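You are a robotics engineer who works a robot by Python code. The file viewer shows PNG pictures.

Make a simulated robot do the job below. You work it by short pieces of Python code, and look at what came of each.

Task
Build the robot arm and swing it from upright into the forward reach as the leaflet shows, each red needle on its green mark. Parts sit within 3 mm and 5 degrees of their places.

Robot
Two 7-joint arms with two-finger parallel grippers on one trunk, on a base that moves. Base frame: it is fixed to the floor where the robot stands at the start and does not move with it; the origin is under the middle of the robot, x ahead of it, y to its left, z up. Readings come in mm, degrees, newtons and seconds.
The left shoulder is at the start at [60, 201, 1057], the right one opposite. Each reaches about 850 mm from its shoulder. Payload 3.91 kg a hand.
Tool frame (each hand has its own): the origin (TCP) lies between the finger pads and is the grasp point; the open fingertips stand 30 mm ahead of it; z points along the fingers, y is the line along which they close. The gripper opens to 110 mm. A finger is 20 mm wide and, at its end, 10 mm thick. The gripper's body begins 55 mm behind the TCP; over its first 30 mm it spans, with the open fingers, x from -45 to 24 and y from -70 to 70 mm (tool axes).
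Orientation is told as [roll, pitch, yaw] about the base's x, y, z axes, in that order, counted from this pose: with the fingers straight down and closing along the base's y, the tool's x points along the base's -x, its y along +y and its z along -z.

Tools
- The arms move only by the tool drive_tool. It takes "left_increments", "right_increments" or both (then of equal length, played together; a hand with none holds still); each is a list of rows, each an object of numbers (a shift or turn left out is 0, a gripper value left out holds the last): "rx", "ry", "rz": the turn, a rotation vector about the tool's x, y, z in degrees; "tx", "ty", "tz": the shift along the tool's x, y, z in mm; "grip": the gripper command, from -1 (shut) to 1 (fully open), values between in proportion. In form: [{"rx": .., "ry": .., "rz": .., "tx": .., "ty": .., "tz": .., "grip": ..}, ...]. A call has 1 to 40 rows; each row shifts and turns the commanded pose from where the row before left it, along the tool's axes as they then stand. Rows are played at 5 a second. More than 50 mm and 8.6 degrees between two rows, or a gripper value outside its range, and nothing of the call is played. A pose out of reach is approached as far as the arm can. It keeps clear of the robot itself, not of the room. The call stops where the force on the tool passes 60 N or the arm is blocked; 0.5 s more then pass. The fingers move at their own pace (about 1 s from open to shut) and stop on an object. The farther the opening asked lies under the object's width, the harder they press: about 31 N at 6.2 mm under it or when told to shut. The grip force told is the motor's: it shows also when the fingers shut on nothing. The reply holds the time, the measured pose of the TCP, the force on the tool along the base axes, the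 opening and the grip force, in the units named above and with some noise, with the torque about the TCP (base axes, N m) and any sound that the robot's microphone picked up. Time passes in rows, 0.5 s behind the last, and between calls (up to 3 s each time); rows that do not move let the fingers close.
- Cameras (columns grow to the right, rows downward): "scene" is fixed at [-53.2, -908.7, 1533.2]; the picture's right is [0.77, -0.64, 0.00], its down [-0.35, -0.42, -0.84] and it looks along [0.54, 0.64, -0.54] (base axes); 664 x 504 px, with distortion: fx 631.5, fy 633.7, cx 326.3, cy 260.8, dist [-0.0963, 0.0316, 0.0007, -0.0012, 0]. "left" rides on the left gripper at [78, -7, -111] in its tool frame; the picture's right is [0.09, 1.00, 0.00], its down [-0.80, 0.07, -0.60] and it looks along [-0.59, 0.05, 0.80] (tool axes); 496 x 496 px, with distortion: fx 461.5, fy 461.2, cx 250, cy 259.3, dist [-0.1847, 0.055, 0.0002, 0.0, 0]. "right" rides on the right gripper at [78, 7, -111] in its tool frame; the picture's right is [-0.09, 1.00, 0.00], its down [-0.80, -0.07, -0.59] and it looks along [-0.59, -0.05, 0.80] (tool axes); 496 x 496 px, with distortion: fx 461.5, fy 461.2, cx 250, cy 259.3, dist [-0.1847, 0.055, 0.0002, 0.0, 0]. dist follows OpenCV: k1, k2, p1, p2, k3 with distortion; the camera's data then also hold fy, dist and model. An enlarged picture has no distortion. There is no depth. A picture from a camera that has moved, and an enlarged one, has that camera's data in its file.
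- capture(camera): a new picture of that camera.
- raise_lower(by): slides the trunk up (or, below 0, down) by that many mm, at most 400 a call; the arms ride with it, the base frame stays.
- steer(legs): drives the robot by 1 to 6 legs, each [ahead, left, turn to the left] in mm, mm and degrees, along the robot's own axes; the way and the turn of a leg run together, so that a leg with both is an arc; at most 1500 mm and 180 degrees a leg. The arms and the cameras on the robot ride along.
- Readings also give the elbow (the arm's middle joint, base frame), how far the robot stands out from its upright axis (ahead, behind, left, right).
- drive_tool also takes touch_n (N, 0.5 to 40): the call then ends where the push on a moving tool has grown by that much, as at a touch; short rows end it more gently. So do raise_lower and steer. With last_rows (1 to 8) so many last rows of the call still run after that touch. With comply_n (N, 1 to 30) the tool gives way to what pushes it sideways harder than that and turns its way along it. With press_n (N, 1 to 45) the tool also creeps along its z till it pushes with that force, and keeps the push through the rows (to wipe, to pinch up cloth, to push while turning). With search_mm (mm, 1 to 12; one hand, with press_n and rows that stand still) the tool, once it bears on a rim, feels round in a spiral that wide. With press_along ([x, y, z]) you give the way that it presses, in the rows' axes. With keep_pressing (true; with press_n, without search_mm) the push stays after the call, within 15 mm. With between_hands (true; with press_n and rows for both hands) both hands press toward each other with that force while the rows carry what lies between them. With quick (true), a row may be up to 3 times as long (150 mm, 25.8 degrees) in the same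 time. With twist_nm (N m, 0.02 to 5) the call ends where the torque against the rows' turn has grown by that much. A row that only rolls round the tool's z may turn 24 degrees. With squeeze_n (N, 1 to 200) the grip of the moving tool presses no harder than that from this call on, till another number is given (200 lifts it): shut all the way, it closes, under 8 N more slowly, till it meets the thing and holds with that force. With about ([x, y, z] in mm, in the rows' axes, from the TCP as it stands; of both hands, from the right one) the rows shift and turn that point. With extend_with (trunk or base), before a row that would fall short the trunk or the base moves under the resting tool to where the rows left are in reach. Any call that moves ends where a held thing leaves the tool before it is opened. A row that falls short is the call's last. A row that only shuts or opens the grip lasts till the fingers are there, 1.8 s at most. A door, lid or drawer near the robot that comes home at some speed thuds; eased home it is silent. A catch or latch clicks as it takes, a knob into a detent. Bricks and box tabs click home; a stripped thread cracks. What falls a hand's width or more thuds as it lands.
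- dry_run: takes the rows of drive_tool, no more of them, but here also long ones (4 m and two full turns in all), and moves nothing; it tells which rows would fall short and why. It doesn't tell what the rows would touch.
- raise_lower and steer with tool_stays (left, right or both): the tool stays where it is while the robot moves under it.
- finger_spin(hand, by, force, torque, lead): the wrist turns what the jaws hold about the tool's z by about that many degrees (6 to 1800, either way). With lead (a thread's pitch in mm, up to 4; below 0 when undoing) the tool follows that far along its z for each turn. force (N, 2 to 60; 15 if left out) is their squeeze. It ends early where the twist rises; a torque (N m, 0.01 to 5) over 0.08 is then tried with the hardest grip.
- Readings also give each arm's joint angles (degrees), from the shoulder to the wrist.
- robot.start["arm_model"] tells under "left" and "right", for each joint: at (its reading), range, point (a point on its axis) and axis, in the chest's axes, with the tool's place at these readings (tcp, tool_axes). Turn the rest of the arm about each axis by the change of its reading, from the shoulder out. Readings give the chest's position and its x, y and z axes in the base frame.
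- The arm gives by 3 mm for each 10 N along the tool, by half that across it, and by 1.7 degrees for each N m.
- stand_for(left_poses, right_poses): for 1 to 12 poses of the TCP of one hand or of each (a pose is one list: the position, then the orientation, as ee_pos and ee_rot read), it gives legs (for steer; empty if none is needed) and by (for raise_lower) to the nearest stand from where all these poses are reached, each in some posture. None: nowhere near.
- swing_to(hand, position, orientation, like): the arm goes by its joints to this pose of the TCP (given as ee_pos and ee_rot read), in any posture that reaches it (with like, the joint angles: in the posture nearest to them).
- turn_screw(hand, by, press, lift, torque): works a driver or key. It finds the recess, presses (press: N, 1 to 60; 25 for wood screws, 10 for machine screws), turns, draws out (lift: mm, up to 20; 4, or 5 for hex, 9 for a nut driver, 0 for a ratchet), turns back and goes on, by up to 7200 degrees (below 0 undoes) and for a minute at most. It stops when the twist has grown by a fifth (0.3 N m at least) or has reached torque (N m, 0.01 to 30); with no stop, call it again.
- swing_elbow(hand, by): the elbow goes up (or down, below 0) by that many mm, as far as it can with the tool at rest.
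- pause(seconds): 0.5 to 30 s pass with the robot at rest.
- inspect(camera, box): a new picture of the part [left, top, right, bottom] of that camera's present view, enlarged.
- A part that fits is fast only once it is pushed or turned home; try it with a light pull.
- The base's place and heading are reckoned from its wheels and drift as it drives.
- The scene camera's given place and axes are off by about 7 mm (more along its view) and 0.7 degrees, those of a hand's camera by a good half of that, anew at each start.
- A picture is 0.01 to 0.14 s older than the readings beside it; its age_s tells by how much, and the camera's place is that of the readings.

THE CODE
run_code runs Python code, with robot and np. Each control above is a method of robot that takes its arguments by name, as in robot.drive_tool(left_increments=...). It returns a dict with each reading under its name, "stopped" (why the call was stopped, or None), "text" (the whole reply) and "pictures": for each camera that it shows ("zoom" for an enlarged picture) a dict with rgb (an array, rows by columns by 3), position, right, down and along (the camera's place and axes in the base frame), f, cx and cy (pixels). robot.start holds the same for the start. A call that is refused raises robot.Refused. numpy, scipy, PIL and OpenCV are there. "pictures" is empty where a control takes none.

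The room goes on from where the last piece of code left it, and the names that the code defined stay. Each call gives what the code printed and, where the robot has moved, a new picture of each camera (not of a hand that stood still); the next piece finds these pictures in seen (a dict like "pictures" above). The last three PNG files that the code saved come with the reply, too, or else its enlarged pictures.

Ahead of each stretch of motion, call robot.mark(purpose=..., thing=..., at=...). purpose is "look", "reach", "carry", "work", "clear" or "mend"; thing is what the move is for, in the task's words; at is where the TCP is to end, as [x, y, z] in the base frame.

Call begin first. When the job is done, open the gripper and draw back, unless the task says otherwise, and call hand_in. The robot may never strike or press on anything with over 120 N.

Request:
begin()

```text
The code runs in /workdir/runs/start0.
clock: 0.0
left_ee_pos: [441.4, 67.1, 1052.3]
left_ee_rot: [-0.1, 0.1, 0.0]
left_contact_force: [0.1, 0.2, -0.4]
left_wrist_torque: [-0.01, 0.0, 0.02]
left_grip_width: 110.4
left_grasp_force: 0.0
left_joint angles: [-32.2, 27.6, -6.7, 92.3, -15.9, 70.0, 32.8]
left_elbow: [190.9, 226.5, 1368.9]
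right_ee_pos: [365.1, -253.1, 1067.4]
right_ee_rot: [0.0, 0.1, 0.0]
right_contact_force: [0.3, 0.5, 0.6]
right_wrist_torque: [0.0, -0.03, 0.05]
right_grip_width: 110.1
right_grasp_force: 0.1
right_joint angles: [-10.5, 2.7, -6.0, 109.2, -20.9, 70.9, 11.9]
right_elbow: [77.4, -314.5, 1375.6]
trunk travel left (down, up): [-501.0, 89.0]
robot x, y, heading: [2.3, -0.6, -0.3]
stands out: [492.0, 287.0, 297.0, 381.0]
chest position: [1.9, -0.5, 1055.9]
chest axes: [[1.0, 0.0, -0.0015], [0.0, 1.0, 0.0005], [0.0015, -0.0005, 1.0]]
at 0 s; pictures: scene, right, left
```

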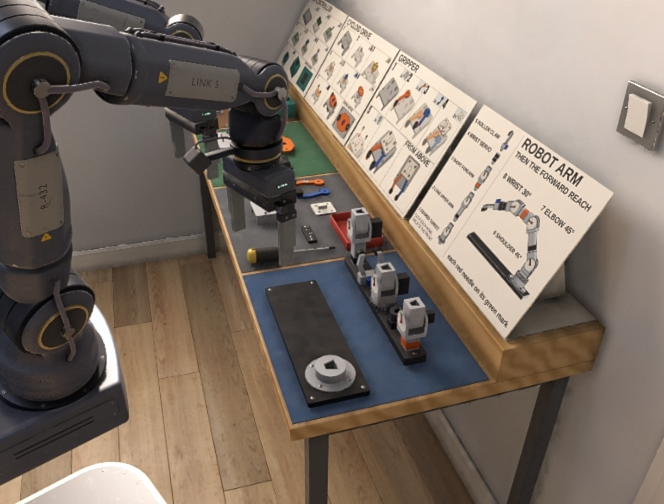

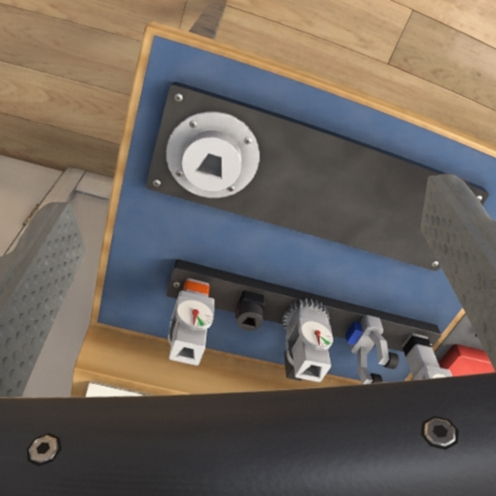

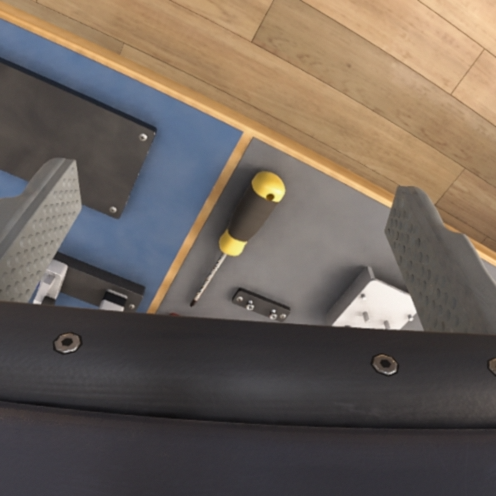

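```python
from PIL import Image
import cv2, json
print(robot.start.keys())
for k,v in robot.start['pictures'].items():
    print(k,{a:b for a,b in v.items() if a!='rgb'})
def z(cam,box,name):
    r=robot.inspect(camera=cam,box=box)
    p=r['pictures']['zoom']
    Image.fromarray(p['rgb']).save(name)
    print(name,p['rgb'].shape,{a:b for a,b in p.items() if a!='rgb'})
    return p
a=z('scene',[410,95,620,340],'a.png')
b=z('scene',[415,100,525,260],'b.png')
c=z('scene',[455,170,595,335],'c.png')
```

```text
dict_keys(['stopped', 'text', 'clock', 'left_ee_pos', 'left_ee_rot', 'left_contact_force', 'left_wrist_torque', 'left_grip_width', 'left_grasp_force', 'left_joint angles', 'left_elbow', 'right_ee_pos', 'right_ee_rot', 'right_contact_force', 'right_wrist_torque', 'right_grip_width', 'right_grasp_force', 'right_joint angles', 'right_elbow', 'trunk travel left (down, up)', 'robot x, y, heading', 'stands out', 'chest position', 'chest axes', 'pictures', 'arm_model'])
scene {'position': array([ -53.2, -908.7, 1533.2]), 'right': array([ 0.7665, -0.6423,  0.    ]), 'down': array([-0.3479, -0.4151, -0.8406]), 'along': array([ 0.5399,  0.6443, -0.5416]), 'f': 631.5, 'cx': 326.3, 'cy': 260.8, 'fy': 633.7, 'dist': array([-0.0963,  0.0316,  0.0007, -0.0012,  0.    ]), 'model': 'radial', 'age_s': 0.113}
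right {'position': array([ 288.2, -247.4, 1178.6]), 'right': array([0.0877, 0.9961, 0.0015]), 'down': array([ 0.802 , -0.0715,  0.5931]), 'along': array([ 0.591 , -0.0508, -0.8051]), 'f': 461.5, 'cx': 250.0, 'cy': 259.3, 'fy': 461.2, 'dist': array([-0.1847,  0.055 ,  0.0002,  0.    ,  0.    ]), 'model': 'radial', 'age_s': 0.03}
left {'position': array([ 362.4,   59.9, 1166.3]), 'right': array([-8.770e-02,  9.961e-01,  5.000e-04]), 'down': array([0.8015, 0.0703, 0.5938]), 'along': array([ 0.5916,  0.0524, -0.8046]), 'f': 461.5, 'cx': 250.0, 'cy': 259.3, 'fy': 461.2, 'dist': array([-0.1847,  0.055 ,  0.0002,  0.    ,  0.    ]), 'model': 'radial', 'age_s': 0.055}
a.png (504, 664, 3) {'position': array([ -53.2, -908.7, 1533.2]), 'right': array([ 0.7665, -0.6423,  0.    ]), 'down': array([-0.3479, -0.4151, -0.8406]), 'along': array([ 0.5399,  0.6443, -0.5416]), 'f': 1270.2, 'cx': -56.6, 'cy': 342.0, 'age_s': 0.113}
b.png (504, 664, 3) {'position': array([ -53.2, -908.7, 1533.2]), 'right': array([ 0.7665, -0.6423,  0.    ]), 'down': array([-0.3479, -0.4151, -0.8406]), 'along': array([ 0.5399,  0.6443, -0.5416]), 'f': 1963.7, 'cx': -120.7, 'cy': 506.7, 'age_s': 0.113}
c.png (504, 664, 3) {'position': array([ -53.2, -908.7, 1533.2]), 'right': array([ 0.7665, -0.6423,  0.    ]), 'down': array([-0.3479, -0.4151, -0.8406]), 'along': array([ 0.5399,  0.6443, -0.5416]), 'f': 1898.8, 'cx': -275.0, 'cy': 277.9, 'age_s': 0.113}
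at 0 s; pictures: a.png, b.png, c.png
```

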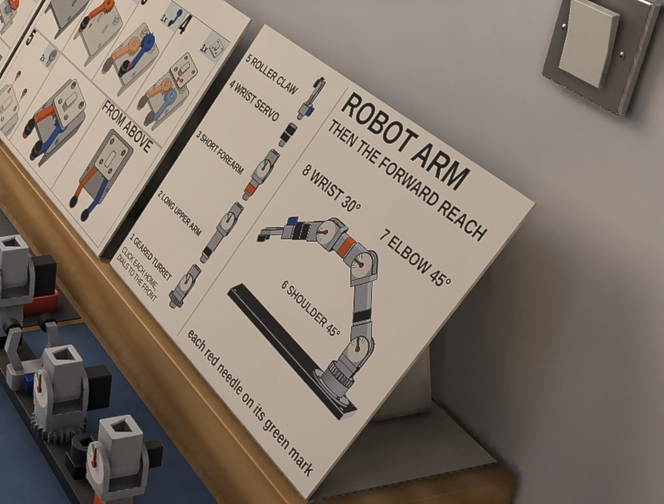

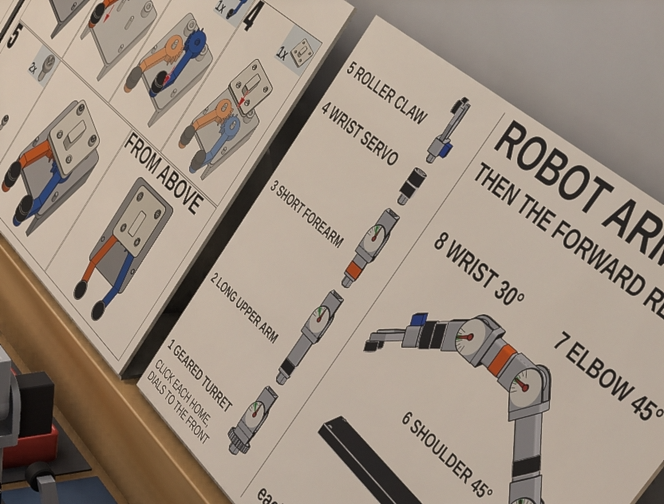

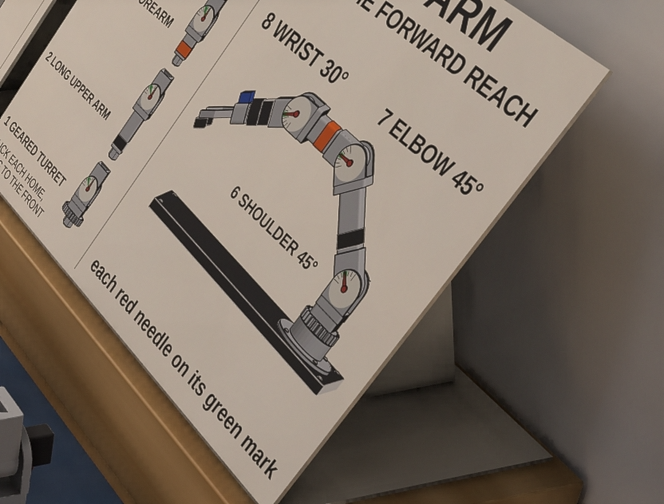

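```python
S1=z('scene',[325,195,445,300],'a.png')
S2=z('scene',[345,265,455,370],'b.png')
S3=z('scene',[280,330,390,413],'c.png')
```

```text
a.png (504, 664, 3) {'position': array([ -53.2, -908.7, 1533.2]), 'right': array([ 0.7665, -0.6423,  0.    ]), 'down': array([-0.3479, -0.4151, -0.8406]), 'along': array([ 0.5399,  0.6443, -0.5416]), 'f': 3028.7, 'cx': 48.7, 'cy': 316.3, 'age_s': 0.113}
b.png (504, 664, 3) {'position': array([ -53.2, -908.7, 1533.2]), 'right': array([ 0.7665, -0.6423,  0.    ]), 'down': array([-0.3479, -0.4151, -0.8406]), 'along': array([ 0.5399,  0.6443, -0.5416]), 'f': 3021.3, 'cx': -23.0, 'cy': -20.0, 'age_s': 0.113}
c.png (504, 664, 3) {'position': array([ -53.2, -908.7, 1533.2]), 'right': array([ 0.7665, -0.6423,  0.    ]), 'down': array([-0.3479, -0.4151, -0.8406]), 'along': array([ 0.5399,  0.6443, -0.5416]), 'f': 3790.6, 'cx': 278.9, 'cy': -412.9, 'age_s': 0.113}
at 0 s; pictures: a.png, b.png, c.png
```

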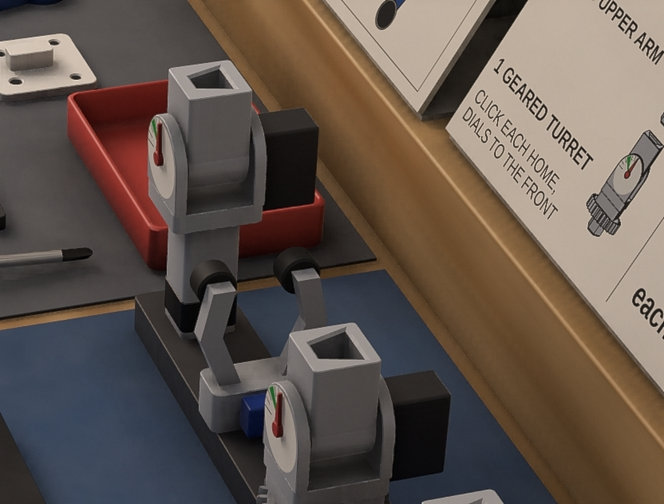

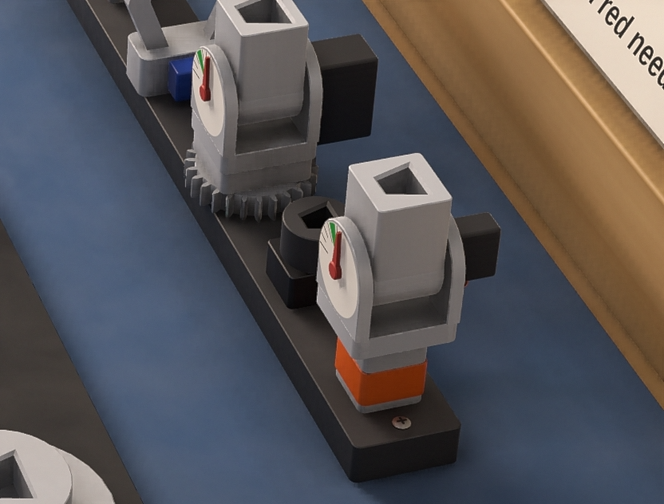

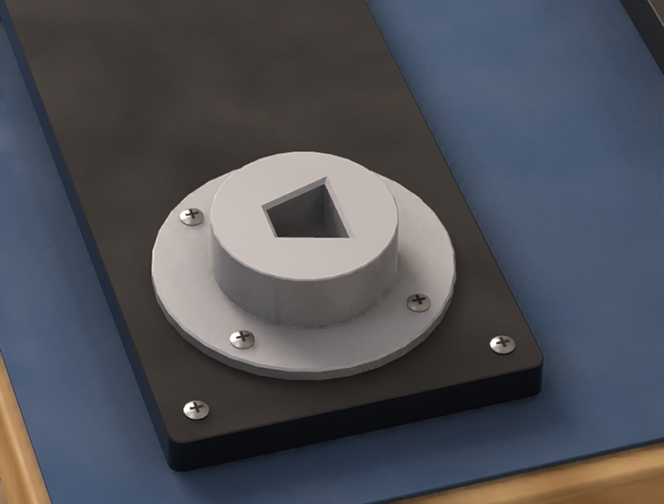

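```python
R1=z('right',[155,100,275,220],'a.png')
R2=z('right',[155,255,280,380],'b.png')
R3=z('right',[270,270,410,410],'c.png')
```

```text
a.png (496, 496, 3) {'position': array([ 288.2, -247.4, 1178.6]), 'right': array([0.0877, 0.9961, 0.0015]), 'down': array([ 0.802 , -0.0715,  0.5931]), 'along': array([ 0.591 , -0.0508, -0.8051]), 'f': 1831.1, 'cx': 391.5, 'cy': 652.2, 'age_s': 0.03}
b.png (496, 496, 3) {'position': array([ 288.2, -247.4, 1178.6]), 'right': array([0.0877, 0.9961, 0.0015]), 'down': array([ 0.802 , -0.0715,  0.5931]), 'along': array([ 0.591 , -0.0508, -0.8051]), 'f': 1793.3, 'cx': 377.2, 'cy': 16.7, 'age_s': 0.03}
c.png (496, 496, 3) {'position': array([ 288.2, -247.4, 1178.6]), 'right': array([0.0877, 0.9961, 0.0015]), 'down': array([ 0.802 , -0.0715,  0.5931]), 'along': array([ 0.591 , -0.0508, -0.8051]), 'f': 1556.5, 'cx': -67.5, 'cy': -35.7, 'age_s': 0.03}
at 0 s; pictures: a.png, b.png, c.png
```

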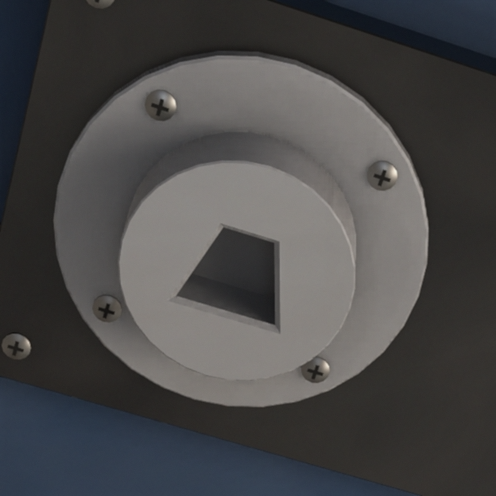

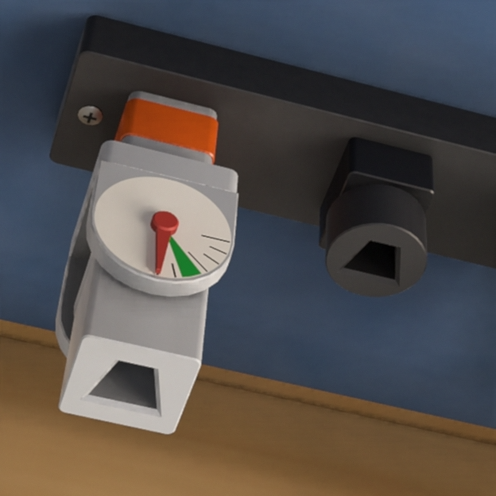

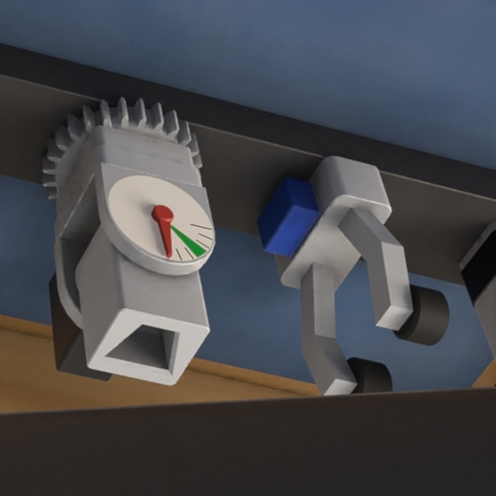

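```python
a=z('scene',[470,120,530,200],'a.png')
b=z('scene',[432,185,492,255],'b.png')
c=z('scene',[475,185,545,245],'c.png')
```

```text
a.png (504, 664, 3) {'position': array([ -53.2, -908.7, 1533.2]), 'right': array([ 0.7665, -0.6423,  0.    ]), 'down': array([-0.3479, -0.4151, -0.8406]), 'along': array([ 0.5399,  0.6443, -0.5416]), 'f': 3902.4, 'cx': -754.9, 'cy': 881.4, 'age_s': 0.113}
b.png (504, 664, 3) {'position': array([ -53.2, -908.7, 1533.2]), 'right': array([ 0.7665, -0.6423,  0.    ]), 'down': array([-0.3479, -0.4151, -0.8406]), 'along': array([ 0.5399,  0.6443, -0.5416]), 'f': 4520.8, 'cx': -646.2, 'cy': 545.8, 'age_s': 0.113}
c.png (504, 664, 3) {'position': array([ -53.2, -908.7, 1533.2]), 'right': array([ 0.7665, -0.6423,  0.    ]), 'down': array([-0.3479, -0.4151, -0.8406]), 'along': array([ 0.5399,  0.6443, -0.5416]), 'f': 5234.6, 'cx': -1207.8, 'cy': 635.6, 'age_s': 0.113}
at 0 s; pictures: a.png, b.png, c.png
```

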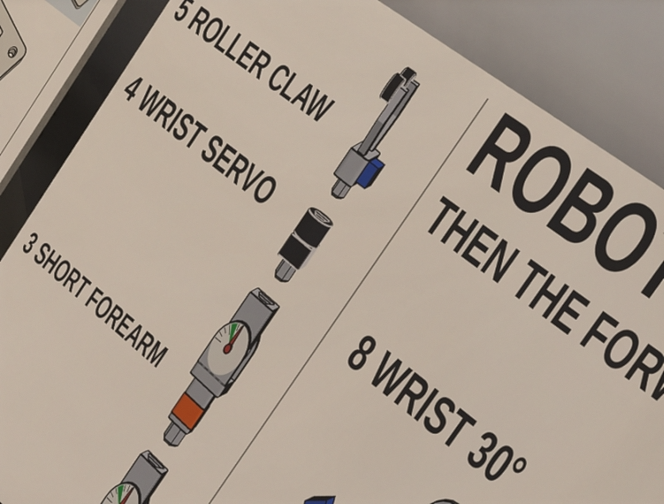

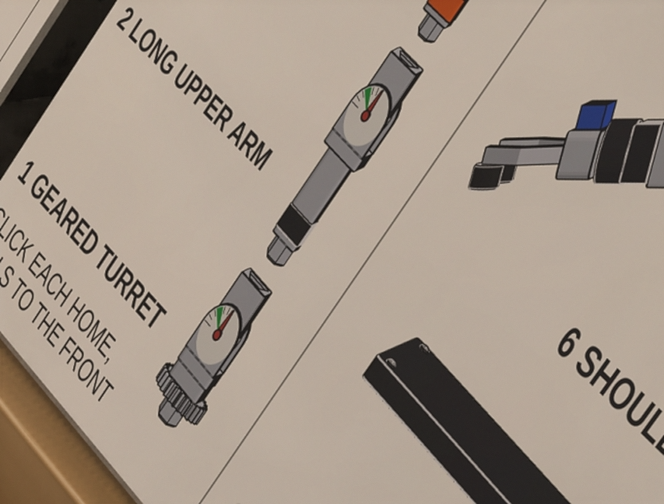

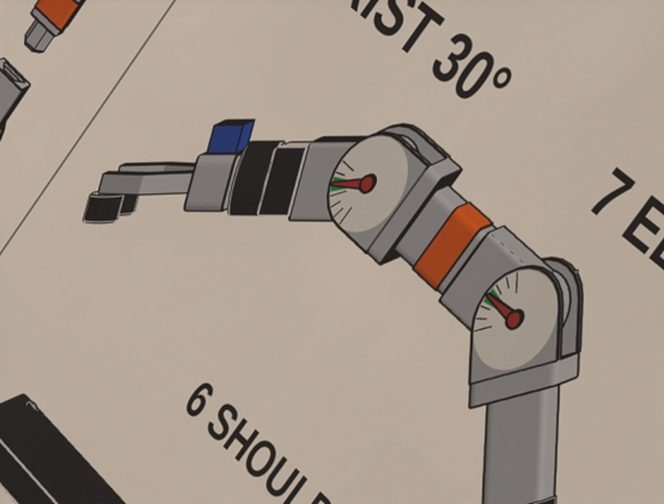

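```python
L1=z('left',[20,220,160,340],'a.png')
R4=z('right',[380,310,470,400],'b.png')
c=z('scene',[495,225,560,305],'c.png')
```

```text
a.png (496, 496, 3) {'position': array([ 362.4,   59.9, 1166.3]), 'right': array([-8.770e-02,  9.961e-01,  5.000e-04]), 'down': array([0.8015, 0.0703, 0.5938]), 'along': array([ 0.5916,  0.0524, -0.8046]), 'f': 1507.2, 'cx': 792.1, 'cy': 176.3, 'age_s': 0.055}
b.png (496, 496, 3) {'position': array([ 288.2, -247.4, 1178.6]), 'right': array([0.0877, 0.9961, 0.0015]), 'down': array([ 0.802 , -0.0715,  0.5931]), 'along': array([ 0.591 , -0.0508, -0.8051]), 'f': 2252.4, 'cx': -645.6, 'cy': -243.3, 'age_s': 0.03}
c.png (504, 664, 3) {'position': array([ -53.2, -908.7, 1533.2]), 'right': array([ 0.7665, -0.6423,  0.    ]), 'down': array([-0.3479, -0.4151, -0.8406]), 'along': array([ 0.5399,  0.6443, -0.5416]), 'f': 3939.9, 'cx': -938.2, 'cy': 226.2, 'age_s': 0.113}
at 0 s; pictures: a.png, b.png, c.png
```

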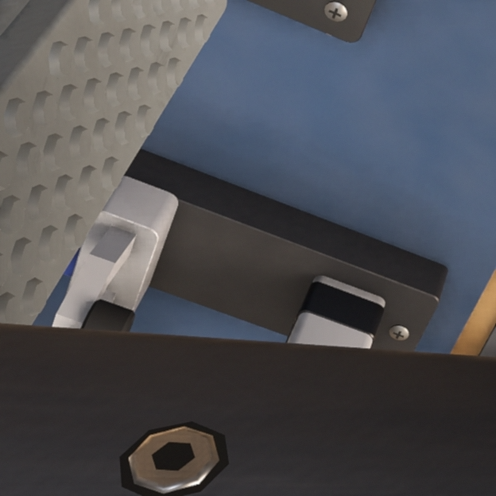

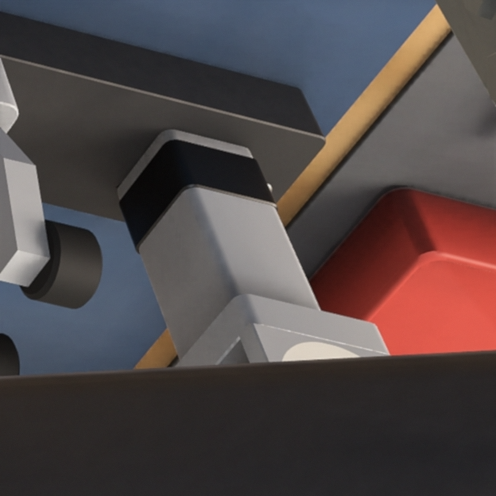

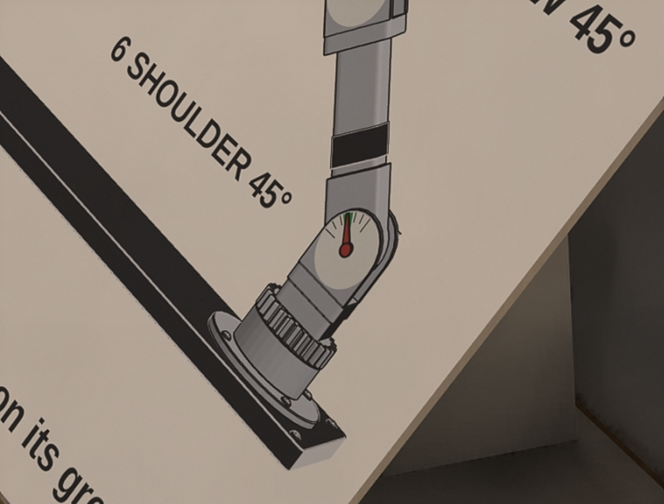

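```python
from scipy.spatial.transform import Rotation as Rot
from scipy.optimize import least_squares
np.set_printoptions(precision=2,suppress=True,linewidth=160)
def ray(p,uv):
    u,v=uv
    if 'dist' in p:
        K=np.array([[p['f'],0,p['cx']],[0,p['fy'],p['cy']],[0,0,1]])
        x,y=cv2.undistortPoints(np.array([[[u,v]]],float),K,np.array(p['dist'])).ravel()
    else:
        x=(u-p['cx'])/p['f']; y=(v-p['cy'])/p.get('fy',p['f'])
    d=x*np.array(p['right'])+y*np.array(p['down'])+np.array(p['along'])
    return np.array(p['position'],float),d/np.linalg.norm(d)
def proj(p,X):
    X=np.atleast_2d(X)-p['position']
    x=X@p['right']/(X@p['along']); y=X@p['down']/(X@p['along'])
    if 'dist' in p:
        k1,k2,p1,p2,k3=p['dist']; r2=x*x+y*y; s=1+k1*r2+k2*r2*r2
        x,y=x*s+2*p1*x*y+p2*(r2+2*x*x), y*s+p1*(r2+2*y*y)+2*p2*x*y
    return np.c_[p['cx']+p['f']*x,p['cy']+p.get('fy',p['f'])*y]
def tri(*obs):
    A=np.zeros((3,3));b=np.zeros(3);rs=[ray(p,uv) for p,uv in obs]
    for o,d in rs:
        M=np.eye(3)-np.outer(d,d);A+=M;b+=M@o
    X=np.linalg.solve(A,b)
    return X,[round(float(np.linalg.norm(np.cross(X-o,d))),2) for o,d in rs]
def onz(p,uv,zz):
    o,d=ray(p,uv);return o+d*(zz-o[2])/d[2]
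for n,a,b in [('plate scr',(502,344),(16,347)),('fl1',(418,301),(107,309)),('fl2',(241,338),(161,105)),('fl3',(191,215),(382,176)),
   ('s1',(275,237),(221,223)),('s2',(261,206),(279,240)),('s3',(326,177),(280,333)),('s4',(351,237),(170,299))]:
    print(n,*tri((S3,a),(R1,b)))
for n,a,b in [('rack scr',(401,422),(90,116)),('fore top1',(381,211),(83,335)),('fore top2',(346,166),(201,360)),('fore top3',(419,152),(174,434)),('fore top4',(452,197),(59,410)),('fore needle',(334,271),(166,222))]:
    print(n,*tri((S2,a),(R2,b)))
for n,a,b in [('tur top1',(314,375),(125,309)),('tur top2',(288,333),(210,329)),('tur top3',(356,322),(173,385)),('tur top4',(382,361),(86,367)),('tur needle',(277,430),(163,214))]:
    print(n,*tri((S1,a),(R3,b)))
print('rack corner',*tri((S1,(135,296)),(R4,(325,139)),(L1,(438,299))))
print(robot.start['arm_model'])
```

```text
plate scr [ 486.06 -355.54  782.72] [5.08, 5.08]
fl1 [ 476.17 -331.11  787.23] [5.22, 5.22]
fl2 [ 428.53 -310.64  788.26] [5.07, 5.07]
fl3 [ 448.33 -264.04  789.61] [5.08, 5.08]
s1 [ 450.24 -299.28  804.39] [5.3, 5.3]
s2 [ 455.2  -287.18  804.62] [5.33, 5.33]
s3 [ 477.62 -289.61  804.09] [5.2, 5.2]
s4 [ 466.9  -313.04  804.19] [5.03, 5.03]
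rack scr [ 609.29 -357.14  787.56] [5.12, 5.12]
fore top1 [ 601.88 -345.14  880.9 ] [5.54, 5.54]
fore top2 [ 612.51 -318.08  880.77] [5.1, 5.1]
fore top3 [ 639.59 -328.88  880.12] [5.24, 5.24]
fore top4 [ 627.45 -355.88  880.94] [5.4, 5.4]
fore needle [ 598.82 -328.    845.71] [5.2, 5.2]
tur top1 [ 655.96 -220.67  867.36] [4.97, 4.97]
tur top2 [ 665.9  -195.21  869.38] [5.61, 5.61]
tur top3 [ 693.57 -205.88  867.96] [5.91, 5.91]
tur top4 [ 680.93 -233.01  868.79] [5.61, 5.61]
tur needle [ 651.34 -205.55  834.62] [5.61, 5.61]
rack corner [724.48 -34.66 778.26] [11.68, 3.92, 11.13]
{'left': {'at': [-32.21, 27.57, -6.68, 92.32, -15.85, 70.01, 32.77], 'range': [[-129.0, 129.0], [-84.0, 118.0], [-147.0, 147.0], [2.0, 152.0], [-164.0, 164.0], [-115.0, 115.0], [-172.0, 172.0]], 'point': [[58.7, 146.7, -150.9], [58.4, 201.9, 0.2], [98.0, 209.3, 93.3], [190.3, 226.5, 310.5], [269.3, 175.7, 276.5], [437.1, 67.7, 204.4], [437.2, 67.7, 134.4]], 'axis': [[-0.0014, 0.3434, 0.9392], [0.5335, 0.7946, -0.2897], [-0.3902, -0.0727, -0.9179], [0.4427, 0.8593, -0.2562], [-0.7909, 0.5088, 0.34], [0.5412, 0.8409, 0.0007], [-0.002, 0.0005, 1.0]], 'slides': [False, False, False, False, False, False, False], 'tcp': [437.5, 67.6, -0.6], 'tool_axes': [[-1.0, -0.0001, -0.002], [-0.0001, 1.0, -0.0005], [0.002, -0.0005, -1.0]]}, 'right': {'at': [-10.45, 2.74, -5.96, 109.2, -20.89, 70.93, 11.88], 'range': [[-129.0, 129.0], [-84.0, 118.0], [-147.0, 147.0], [2.0, 152.0], [-164.0, 164.0], [-115.0, 115.0], [-172.0, 172.0]], 'point': [[58.7, -145.8, -150.8], [58.4, -200.9, 0.4], [63.1, -234.8, 95.9], [73.8, -313.8, 318.6], [166.2, -294.3, 286.2], [362.6, -253.1, 217.2], [362.7, -253.1, 147.2]], 'axis': [[0.0014, 0.3425, -0.9395], [-0.1819, 0.9239, 0.3365], [0.0456, -0.3339, 0.9415], [-0.079, 0.9383, 0.3366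], [0.9255, 0.1945, -0.3251], [-0.2059, 0.9786, -0.0006], [0.0018, -0.0002, -1.0]], 'slides': [False, False, False, False, False, False, False], 'tcp': [363.0, -253.1, 12.2], 'tool_axes': [[-1.0, -0.0001, -0.0018], [-0.0001, 1.0, -0.0002], [0.0018, -0.0002, -1.0]]}}
at 0 s; pictures: none, as the robot has not moved
```

```python
for i in range(3):
    r=robot.capture(camera='right')
    print(r['text'][:600]); print({a:b for a,b in r['pictures']['right'].items() if a!='rgb'})
F1=z('right',[0,180,130,310],'a.png')
F2=z('right',[396,155,496,255],'b.png')
Image.fromarray(r['pictures']['right']['rgb']).resize((992,992),Image.LANCZOS).save('c.png')
```

```text
taken
{'position': array([ 288.2, -247.4, 1178.6]), 'right': array([0.09, 1.  , 0.  ]), 'down': array([ 0.8 , -0.07,  0.59]), 'along': array([ 0.59, -0.05, -0.81]), 'f': 461.5, 'cx': 250.0, 'cy': 259.3, 'fy': 461.2, 'dist': array([-0.18,  0.06,  0.  ,  0.  ,  0.  ]), 'model': 'radial', 'age_s': 0.03}
taken
{'position': array([ 288.2, -247.4, 1178.6]), 'right': array([0.09, 1.  , 0.  ]), 'down': array([ 0.8 , -0.07,  0.59]), 'along': array([ 0.59, -0.05, -0.81]), 'f': 461.5, 'cx': 250.0, 'cy': 259.3, 'fy': 461.2, 'dist': array([-0.18,  0.06,  0.  ,  0.  ,  0.  ]), 'model': 'radial', 'age_s': 0.03}
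taken
{'position': array([ 288.2, -247.4, 1178.6]), 'right': array([0.09, 1.  , 0.  ]), 'down': array([ 0.8 , -0.07,  0.59]), 'along': array([ 0.59, -0.05, -0.81]), 'f': 461.5, 'cx': 250.0, 'cy': 259.3, 'fy': 461.2, 'dist': array([-0.18,  0.06,  0.  ,  0.  ,  0.  ]), 'model': 'radial', 'age_s': 0.03}
a.png (496, 496, 3) {'position': array([ 288.2, -247.4, 1178.6]), 'right': array([0.09, 1.  , 0.  ]), 'down': array([ 0.8 , -0.07,  0.59]), 'along': array([ 0.59, -0.05, -0.81]), 'f': 1583.9, 'cx': 913.0, 'cy': 300.6, 'age_s': 0.03}
b.png (496, 496, 3) {'position': array([ 288.2, -247.4, 1178.6]), 'right': array([0.09, 1.  , 0.  ]), 'down': array([ 0.8 , -0.07,  0.59]), 'along': array([ 0.59, -0.05, -0.81]), 'f': 2015.1, 'cx': -649.7, 'cy': 500.7, 'age_s': 0.03}
at 0 s; pictures: a.png, b.png, c.png
```

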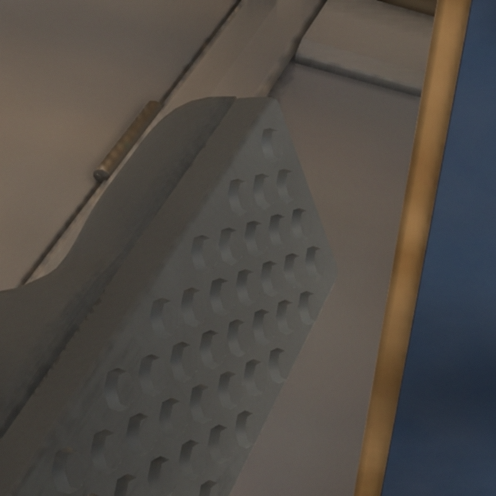

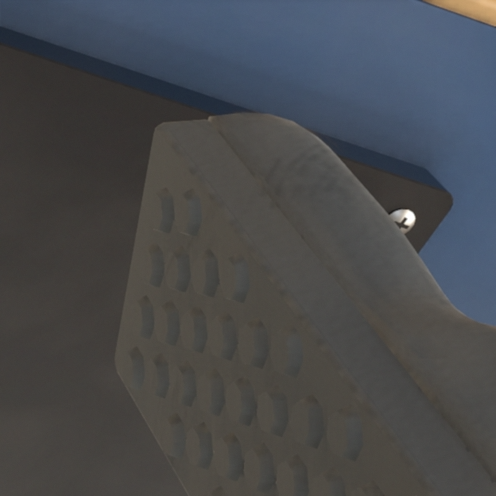

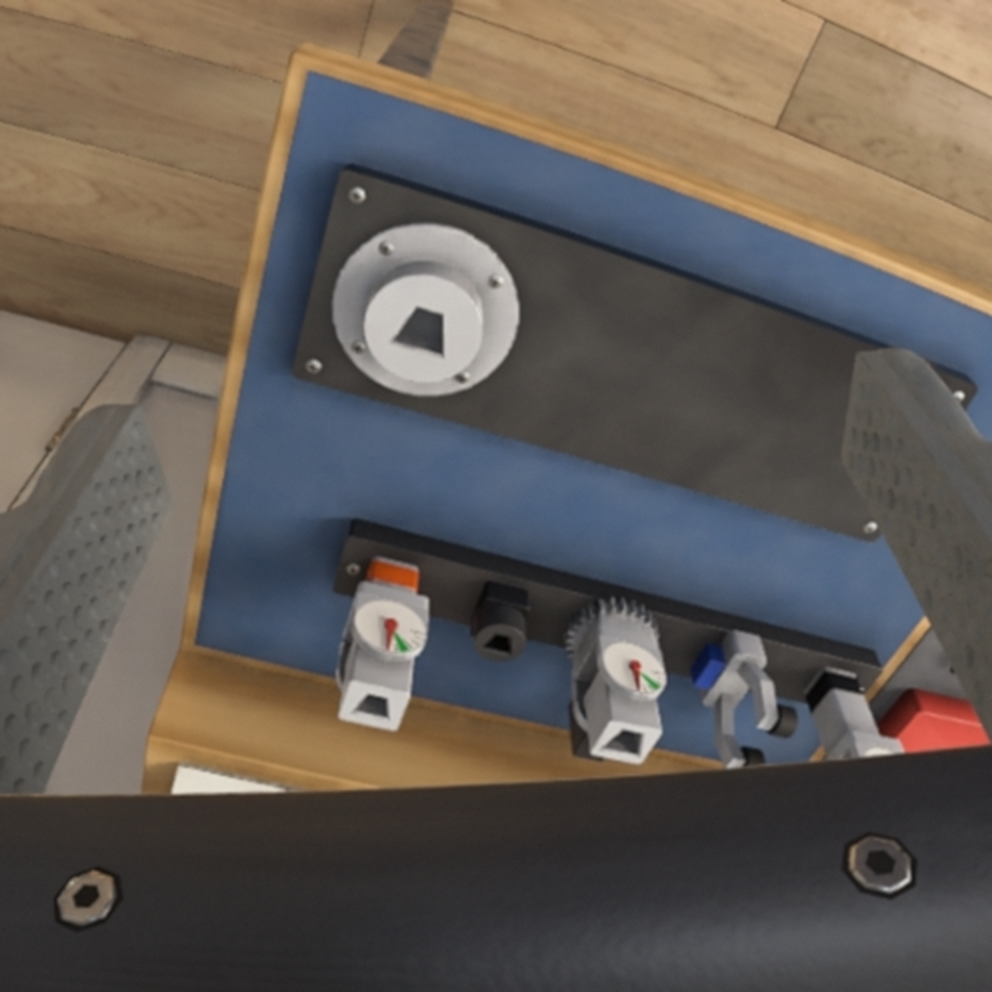

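```python
np.set_printoptions(precision=3,suppress=True,linewidth=160)
R0=np.diag([-1.,1,-1])
def Rof(rpy): return Rot.from_euler('xyz',rpy,degrees=True).as_matrix()@R0
def rpyof(R): return Rot.from_matrix(R@R0.T).as_euler('xyz',degrees=True)
st=robot.start
p0=st['pictures']['right']
Rt=Rof(st['right_ee_rot']); Rc=np.c_[p0['right'],p0['down'],p0['along']]
print(Rt.T@Rc, Rt.T@(p0['position']-st['right_ee_pos']))
tc=np.array([78,7,-111.])
T=p0['position']-Rt@tc
for F,pts,sy in [(F1,[(275,96),(337,262)],-55),(F2,[(155,124),(115,368)],55)]:
    print(proj(F,[T+Rt@[10,sy,30],T+Rt@[-10,sy,30]]))
    for uv in pts:
        o,d=ray(F,uv);o=Rt.T@(o-T);d=Rt.T@d
        print('  ',o+d*(sy-o[1])/d[1], o+d*(30-o[2])/d[2])
def rel(P1,R1_,P2,R2_):
    t=R1_.T@(np.array(P2)-P1); rv=Rot.from_matrix(R1_.T@R2_).as_rotvec(degrees=True)
    return dict(tx=float(t[0]),ty=float(t[1]),tz=float(t[2]),rx=float(rv[0]),ry=float(rv[1]),rz=float(rv[2]))
P=np.array(st['right_ee_pos']);R=Rt
way=[([674,-214,930],[0,0,-23]),([674,-214,860],[0,0,-23]),([674,-214,950],[0,0,-23]),([462,-297,950],[0,0,-23]),([462,-297,880],[0,0,-23]),([728,-90,990],[0,0,-23]),([728,-90,910],[0,0,-23]),([647,-275,820],[0,0,-23]),([700,-152,820],[0,0,-23]),([462,-297,1100],[0,0,-23]),([462,-297,1200],[0,0,-23]),([462,-297,1260],[0,0,-23])]
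rows=[]
for p,o in way:
    rows.append(rel(P,R,p,Rof(o)));P=np.array(p,float);R=Rof(o)
d=robot.dry_run(right_increments=rows);print(d)
```

```text
[[-0.088 -0.801 -0.592]
 [ 0.996 -0.071 -0.051]
 [-0.002 -0.594  0.804]] [  77.094    5.7   -111.066]
[[347.064  48.825]
 [403.293 216.955]]
   [ 14.485 -55.     12.431] [  5.444 -63.825  30.   ]
   [ -3.55  -55.     12.481] [-15.12  -63.796  30.   ]
[[ 63.802  63.738]
 [ 33.635 293.445]]
   [14.368 55.    10.823] [ 4.351 62.556 30.   ]
   [-4.856 55.    10.852] [-17.876  62.543  30.   ]
{'stopped': None, 'text': 'right hand would fall short: row 6, 7, 8 (row 6: joint 4 at its end (1 is at the shoulder); short by 46.0 mm and 0.0 degrees; another posture of the arm reaches the last pose; with extend_with the robot looks for a place from which the rows are in reach)', 'right hand would fall short': 'row 6, 7, 8 (row 6: joint 4 at its end (1 is at the shoulder); short by 46.0 mm and 0.0 degrees; another posture of the arm reaches the last pose; with extend_with the robot looks for a place from which the rows are in reach)', 'pictures': {}}
at 0 s; pictures: scene
```

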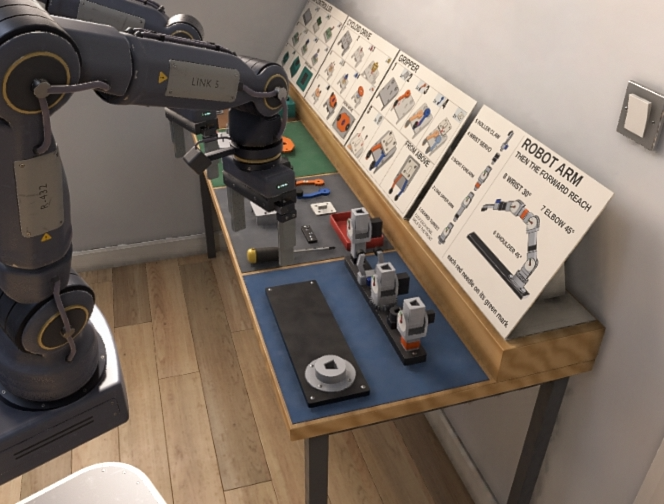

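```python
G1=z('left',[40,115,170,245],'a.png')
G2=z('left',[360,165,460,265],'b.png')
S4=z('scene',[250,262,340,330],'c.png')
```

```text
a.png (496, 496, 3) {'position': array([ 362.4,   59.9, 1166.3]), 'right': array([-0.088,  0.996,  0.001]), 'down': array([0.801, 0.07 , 0.594]), 'along': array([ 0.592,  0.052, -0.805]), 'f': 1609.1, 'cx': 776.2, 'cy': 539.9, 'age_s': 0.055}
b.png (496, 496, 3) {'position': array([ 362.4,   59.9, 1166.3]), 'right': array([-0.088,  0.996,  0.001]), 'down': array([0.801, 0.07 , 0.594]), 'along': array([ 0.592,  0.052, -0.805]), 'f': 2098.7, 'cx': -505.6, 'cy': 459.5, 'age_s': 0.055}
c.png (504, 664, 3) {'position': array([ -53.2, -908.7, 1533.2]), 'right': array([ 0.766, -0.642,  0.   ]), 'down': array([-0.348, -0.415, -0.841]), 'along': array([ 0.54 ,  0.644, -0.542]), 'f': 4649.2, 'cx': 562.5, 'cy': -6.6, 'age_s': 0.113}
at 0 s; pictures: a.png, b.png, c.png
```

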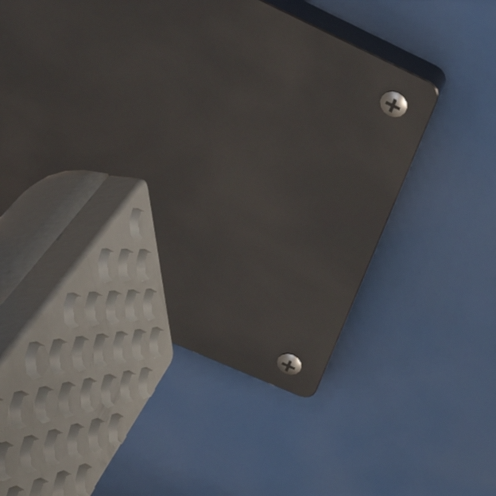

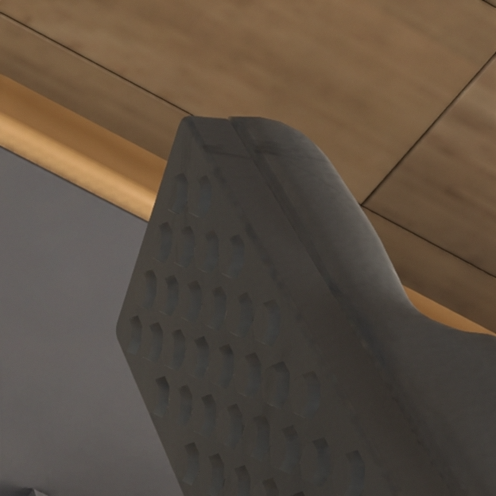

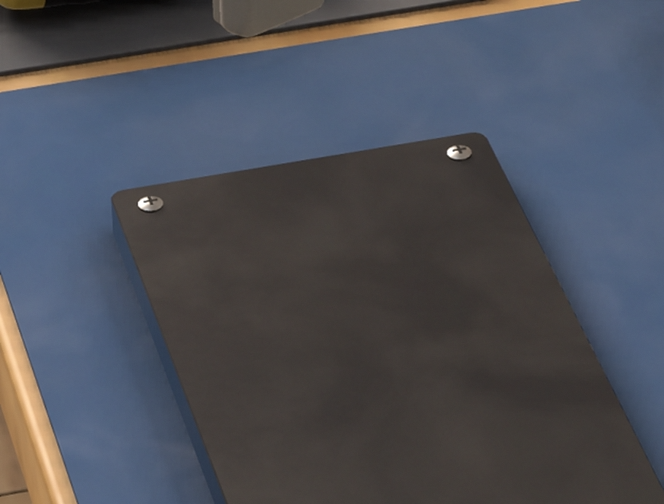

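```python
R5=z('right',[130,10,240,120],'a.png')
R6=z('right',[400,225,480,305],'b.png')
S5=z('scene',[335,200,395,262],'c.png')
```

```text
a.png (496, 496, 3) {'position': array([ 288.2, -247.4, 1178.6]), 'right': array([0.088, 0.996, 0.002]), 'down': array([ 0.802, -0.071,  0.593]), 'along': array([ 0.591, -0.051, -0.805]), 'f': 1821.6, 'cx': 522.0, 'cy': 1055.5, 'age_s': 0.03}
b.png (496, 496, 3) {'position': array([ 288.2, -247.4, 1178.6]), 'right': array([0.088, 0.996, 0.002]), 'down': array([ 0.802, -0.071,  0.593]), 'along': array([ 0.591, -0.051, -0.805]), 'f': 2583.2, 'cx': -856.5, 'cy': 214.4, 'age_s': 0.03}
c.png (504, 664, 3) {'position': array([ -53.2, -908.7, 1533.2]), 'right': array([ 0.766, -0.642,  0.   ]), 'down': array([-0.348, -0.415, -0.841]), 'along': array([ 0.54 ,  0.644, -0.542]), 'f': 5139.5, 'cx': 15.9, 'cy': 494.4, 'age_s': 0.113}
at 0 s; pictures: a.png, b.png, c.png
```

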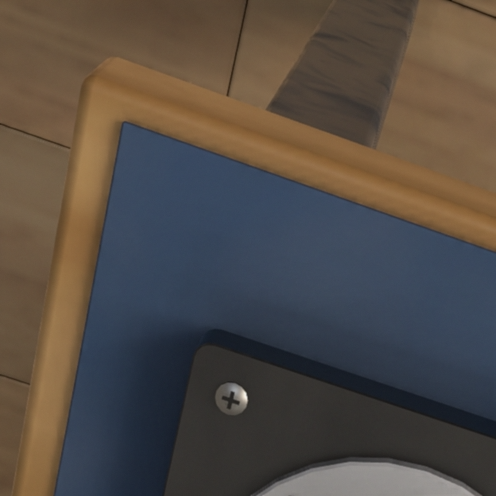

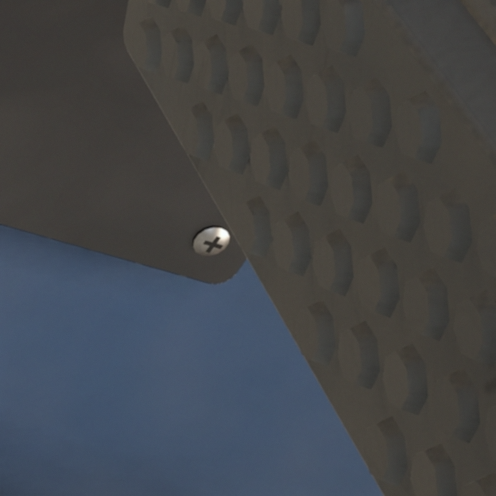

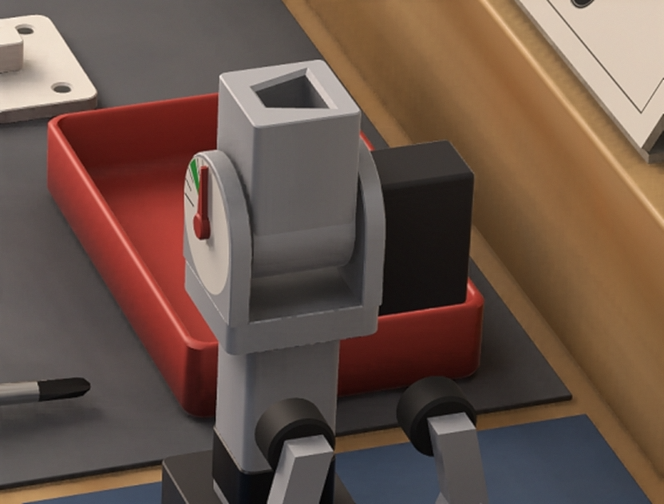

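```python
# nominal camera axes in tool frame
def nomRc(name):
    p=st['pictures'][name]; Rt=Rof(st[name+'_ee_rot'])
    return Rt.T@np.c_[p['right'],p['down'],p['along']]
print(nomRc('left'));print(nomRc('right'))
def ortho(M):
    U,_,V=np.linalg.svd(M);return U@V
Mr=nomRc('right');Ml=nomRc('left')
mir=lambda M: np.diag([1,-1,1])@M@np.diag([-1,1,1])
RC={'right':ortho(Mr+mir(Ml))};RC['left']=mir(RC['right'])
TC={'right':np.array([78,7,-111.]),'left':np.array([78,-7,-111.])}
OBS=[];FOBS=[]
def ob(p,cam,shot,**k):
    for n,uv in k.items(): OBS.append((p,cam,shot,n,uv))
ob(S3,'scene',0,pRB=(502,343),pRF=(196,408),fRB=(418,300),fRF=(241,337),fLF=(191,214),s1=(275,237),s2=(261,206),s3=(326,177),s4=(351,237))
ob(R1,'right',0,pRB=(15,348),fRB=(106,310),fRF=(160,106),fLF=(382,177),fLB=(315,372),s1=(221,223),s2=(279,240),s3=(280,333),s4=(170,299))
ob(R5,'right',0,pRF=(230,400)); ob(R6,'right',0,pLB=(213,243)); ob(F2,'right',0,pLF=(403,224))
ob(S4,'scene',0,pLF=(150,201),pLB=(459,150)); ob(G1,'left',0,pLF=(392,105),pLB=(288,365))
ob(S2,'scene',0,rR=(401,421),F1=(381,211),F2=(346,166),F3=(419,152),F4=(452,197),Fn=(333,271))
ob(R2,'right',0,rR=(89,117),F1=(83,335),F2=(201,360),F3=(174,434),F4=(59,410),Fn=(166,220))
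ob(S1,'scene',0,T1=(314,375),T2=(288,333),T3=(356,322),T4=(382,361),Tn=(276,430),rLF=(135,296))
ob(R3,'right',0,T1=(125,309),T2=(210,329),T3=(173,385),T4=(86,367),Tn=(163,213))
ob(R4,'right',0,rLF=(325,139)); ob(L1,'left',0,rLF=(438,299))
FOBS+=[(F1,'right',110,1,-1,(275,96)),(F1,'right',110,-1,-1,(337,262)),(F2,'right',110,1,1,(155,124)),(F2,'right',110,-1,1,(115,368)),
       (G1,'left',110,1,-1,(146,179)),(G1,'left',110,-1,-1,(174,357)),(G2,'left',110,1,1,(183,117)),(G2,'left',110,-1,1,(115,331))]
LEVEL=[['pRB','pRF','pLF','pLB'],['fRB','fRF','fLF','fLB'],['s1','s2','s3','s4'],['F1','F2','F3','F4'],['T1','T2','T3','T4']]
EPOCH={}   # shot -> base epoch
def norm_uv(p,uv):
    o,d=ray(p,uv);M=np.c_[p['right'],p['down'],p['along']];q=np.linalg.solve(M,d);return q[:2]/q[2]
def Rp(p): return ortho(np.c_[p['right'],p['down'],p['along']])
def rv(v): return Rot.from_rotvec(np.radians(v)).as_matrix()
CAL={}
def BA(verbose=True,sp=0.7,sr=0.08):
    names=sorted({o[3] for o in OBS}); shots=sorted({(o[1],o[2]) for o in OBS if o[1]!='scene'})
    cams=['scene','right','left']
    ic={c:6*i for i,c in enumerate(cams)}; k=18
    iF=k;k+=2; iE=k;k+=3
    ish={s:k+6*i for i,s in enumerate(shots)};k+=6*len(shots)
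    ip={n:k+3*i for i,n in enumerate(names)};k+=3*len(names)
    x0=np.zeros(k);x0[iF:iF+2]=[30,10]
    for n in names:
        oo=[(o[0],o[4]) for o in OBS if o[3]==n]
        x0[ip[n]:ip[n]+3]=tri(*oo)[0] if len(oo)>1 else onz(*oo[0],790)
    pre=[(np.array(p['position']),Rp(p),c,s,n,norm_uv(p,uv),1.5/p['f']) for p,c,s,n,uv in OBS]
    pref=[(c,w,sx,sy,norm_uv(p,uv),3/p['f']) for p,c,w,sx,sy,uv in FOBS]
    def res(x):
        r=[]
        RR={c:rv(x[ic[c]+3:ic[c]+6]) for c in cams}; RS={s:rv(x[ish[s]+3:ish[s]+6]) for s in shots}
        RE=rv([0,0,x[iE+2]])
        for o,R,c,s,n,q,sg in pre:
            o2=o+R@x[ic[c]:ic[c]+3];R2=R@RR[c]
            if c!='scene':
                o2=o2+x[ish[c,s]:ish[c,s]+3];R2=RS[c,s]@R2
                if s==0 and MOVED: o2=RE@o2+[x[iE],x[iE+1],0];R2=RE@R2
            X=R2.T@(x[ip[n]:ip[n]+3]-o2); r+=list((X[:2]/X[2]-q)/np.hypot(sg,0.25/X[2]))
        for c,w,sx,sy,q,sg in pref:
            o2=TC[c]+RC[c]@x[ic[c]:ic[c]+3];R2=RC[c]@RR[c]
            X=R2.T@(np.array([sx*x[iF+1],sy*w/2,x[iF]])-o2); r+=list((X[:2]/X[2]-q)/sg)
        r+=list(x[0:6]/[7,7,20,.7,.7,.7])+list(x[6:12]/[4,4,14,.5,.5,.5])+list(x[12:18]/[4,4,14,.5,.5,.5])
        r+=[(x[iF]-30)/2,(x[iF+1]-10)/1]+list(x[iE:iE+3]/[5,5,.5])
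        for s in shots: r+=list(x[ish[s]:ish[s]+6]/([sp]*3+[sr]*3))
        for g in LEVEL:
            zz=np.array([x[ip[n]+2] for n in g if n in ip]); r+=list((zz-zz.mean())/0.1)
        return np.array(r)
    s=least_squares(res,x0,loss='soft_l1',f_scale=2);x=s.x
    C=np.sqrt(np.diag(np.linalg.pinv(s.jac.T@s.jac)))
    for c in cams: CAL[c]=x[ic[c]:ic[c]+6]
    PT={n:x[ip[n]:ip[n]+3] for n in names}
    if verbose:
        for c in cams: print(c,CAL[c],'+-',C[ic[c]:ic[c]+6])
        print('finger',x[iF:iF+2],'epoch',x[iE:iE+3],'rms',np.sqrt(np.mean(s.fun**2)))
        for sh in shots: print(sh,x[ish[sh]:ish[sh]+6])
        for i,o in enumerate(OBS):
            if np.abs(s.fun[2*i:2*i+2]).max()>2: print('big',o[1:],s.fun[2*i:2*i+2])
        print('fing res',s.fun[2*len(OBS):2*len(OBS)+2*len(FOBS)])
    return PT,{n:C[ip[n]:ip[n]+3] for n in names}
MOVED=False
PT,SD=BA()
for n in PT: print(n,PT[n],SD[n])
def cal(p,cam):
    q=dict(p);R=Rp(p);q['position']=np.array(p['position'])+R@CAL[cam][:3];R=R@rv(CAL[cam][3:])
    q['right'],q['down'],q['along']=R.T;return q
for a,b in [('pRF','pLF'),('pRB','pLB'),('Fn','Tn')]:
    d=PT[b]-PT[a];print(a,b,np.linalg.norm(d),np.degrees(np.arctan2(d[1],d[0])))
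```

```text
[[ 0.088 -0.8   -0.593]
 [ 0.996  0.069  0.054]
 [-0.002 -0.595  0.803]]
[[-0.088 -0.801 -0.592]
 [ 0.996 -0.071 -0.051]
 [-0.002 -0.594  0.804]]
scene [ 0.879  8.215 -8.159 -0.766 -0.083 -0.554] +- [3.983 4.022 9.644 0.218 0.211 0.233]
right [-0.009 -6.263 16.685 -0.037  0.243 -0.594] +- [0.902 1.312 1.609 0.267 0.311 0.143]
left [ 5.138  1.7    0.837  0.028 -0.104 -0.192] +- [1.217 1.431 1.63  0.33  0.384 0.141]
finger [28.77   9.462] epoch [ 0.  0. -0.] rms 0.40901653739328936
('left', 0) [ 0.065 -0.068 -0.019 -0.007 -0.    -0.012]
('right', 0) [-0.042  0.11   0.074  0.009 -0.006  0.013]
fing res [-0.083 -1.257  0.229  1.776  0.262  0.615 -0.443 -0.926  0.138  0.374 -0.205 -0.113  0.016 -0.115  0.127 -0.093]
F1 [ 610.97  -344.866  853.843] [3.573 2.482 3.966]
F2 [ 621.471 -317.155  853.842] [3.653 2.248 3.967]
F3 [ 648.657 -327.997  853.833] [3.965 2.412 3.967]
F4 [ 637.348 -355.591  853.848] [3.874 2.647 3.966]
Fn [ 607.857 -327.458  817.054] [3.56  2.44  4.302]
T1 [ 663.935 -217.74   840.584] [4.214 1.693 4.334]
T2 [ 675.319 -191.065  840.599] [4.308 1.625 4.334]
T3 [ 702.192 -202.337  840.589] [4.619 1.727 4.334]
T4 [ 690.7   -229.71   840.598] [4.528 1.81  4.333]
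Tn [ 660.618 -201.686  804.652] [4.219 1.788 4.678]
fLB [ 504.597 -283.426  754.834] [2.585 2.076 4.706]
fLF [ 455.555 -262.824  754.834] [2.107 1.82  4.707]
fRB [ 483.997 -332.28   754.834] [2.385 2.438 4.705]
fRF [ 435.019 -311.573  754.834] [1.948 2.163 4.706]
pLB [618.44  -59.511 750.718] [3.469 1.897 4.658]
pLF [534.657 -24.128 750.733] [2.678 1.848 4.652]
pRB [ 494.266 -357.381  750.725] [2.462 2.717 4.654]
pRF [ 410.329 -321.984  750.727] [1.75  2.238 4.655]
rLF [733.252 -31.873 754.172] [4.944 2.202 5.217]
rR [ 620.275 -357.802  756.986] [3.648 2.971 4.724]
s1 [ 457.205 -299.407  771.221] [2.104 2.032 4.585]
s2 [ 462.285 -286.818  771.221] [2.145 1.939 4.586]
s3 [ 485.253 -289.201  771.219] [2.356 2.004 4.586]
s4 [ 474.545 -313.457  771.227] [2.267 2.187 4.585]
pRF pLF 322.76325815485853 67.34382787826577
pRB pLB 322.71562032527953 67.37013735070902
Fn Tn 136.95417164222778 67.24192349769115
at 0 s; pictures: none, as the robot has not moved
```

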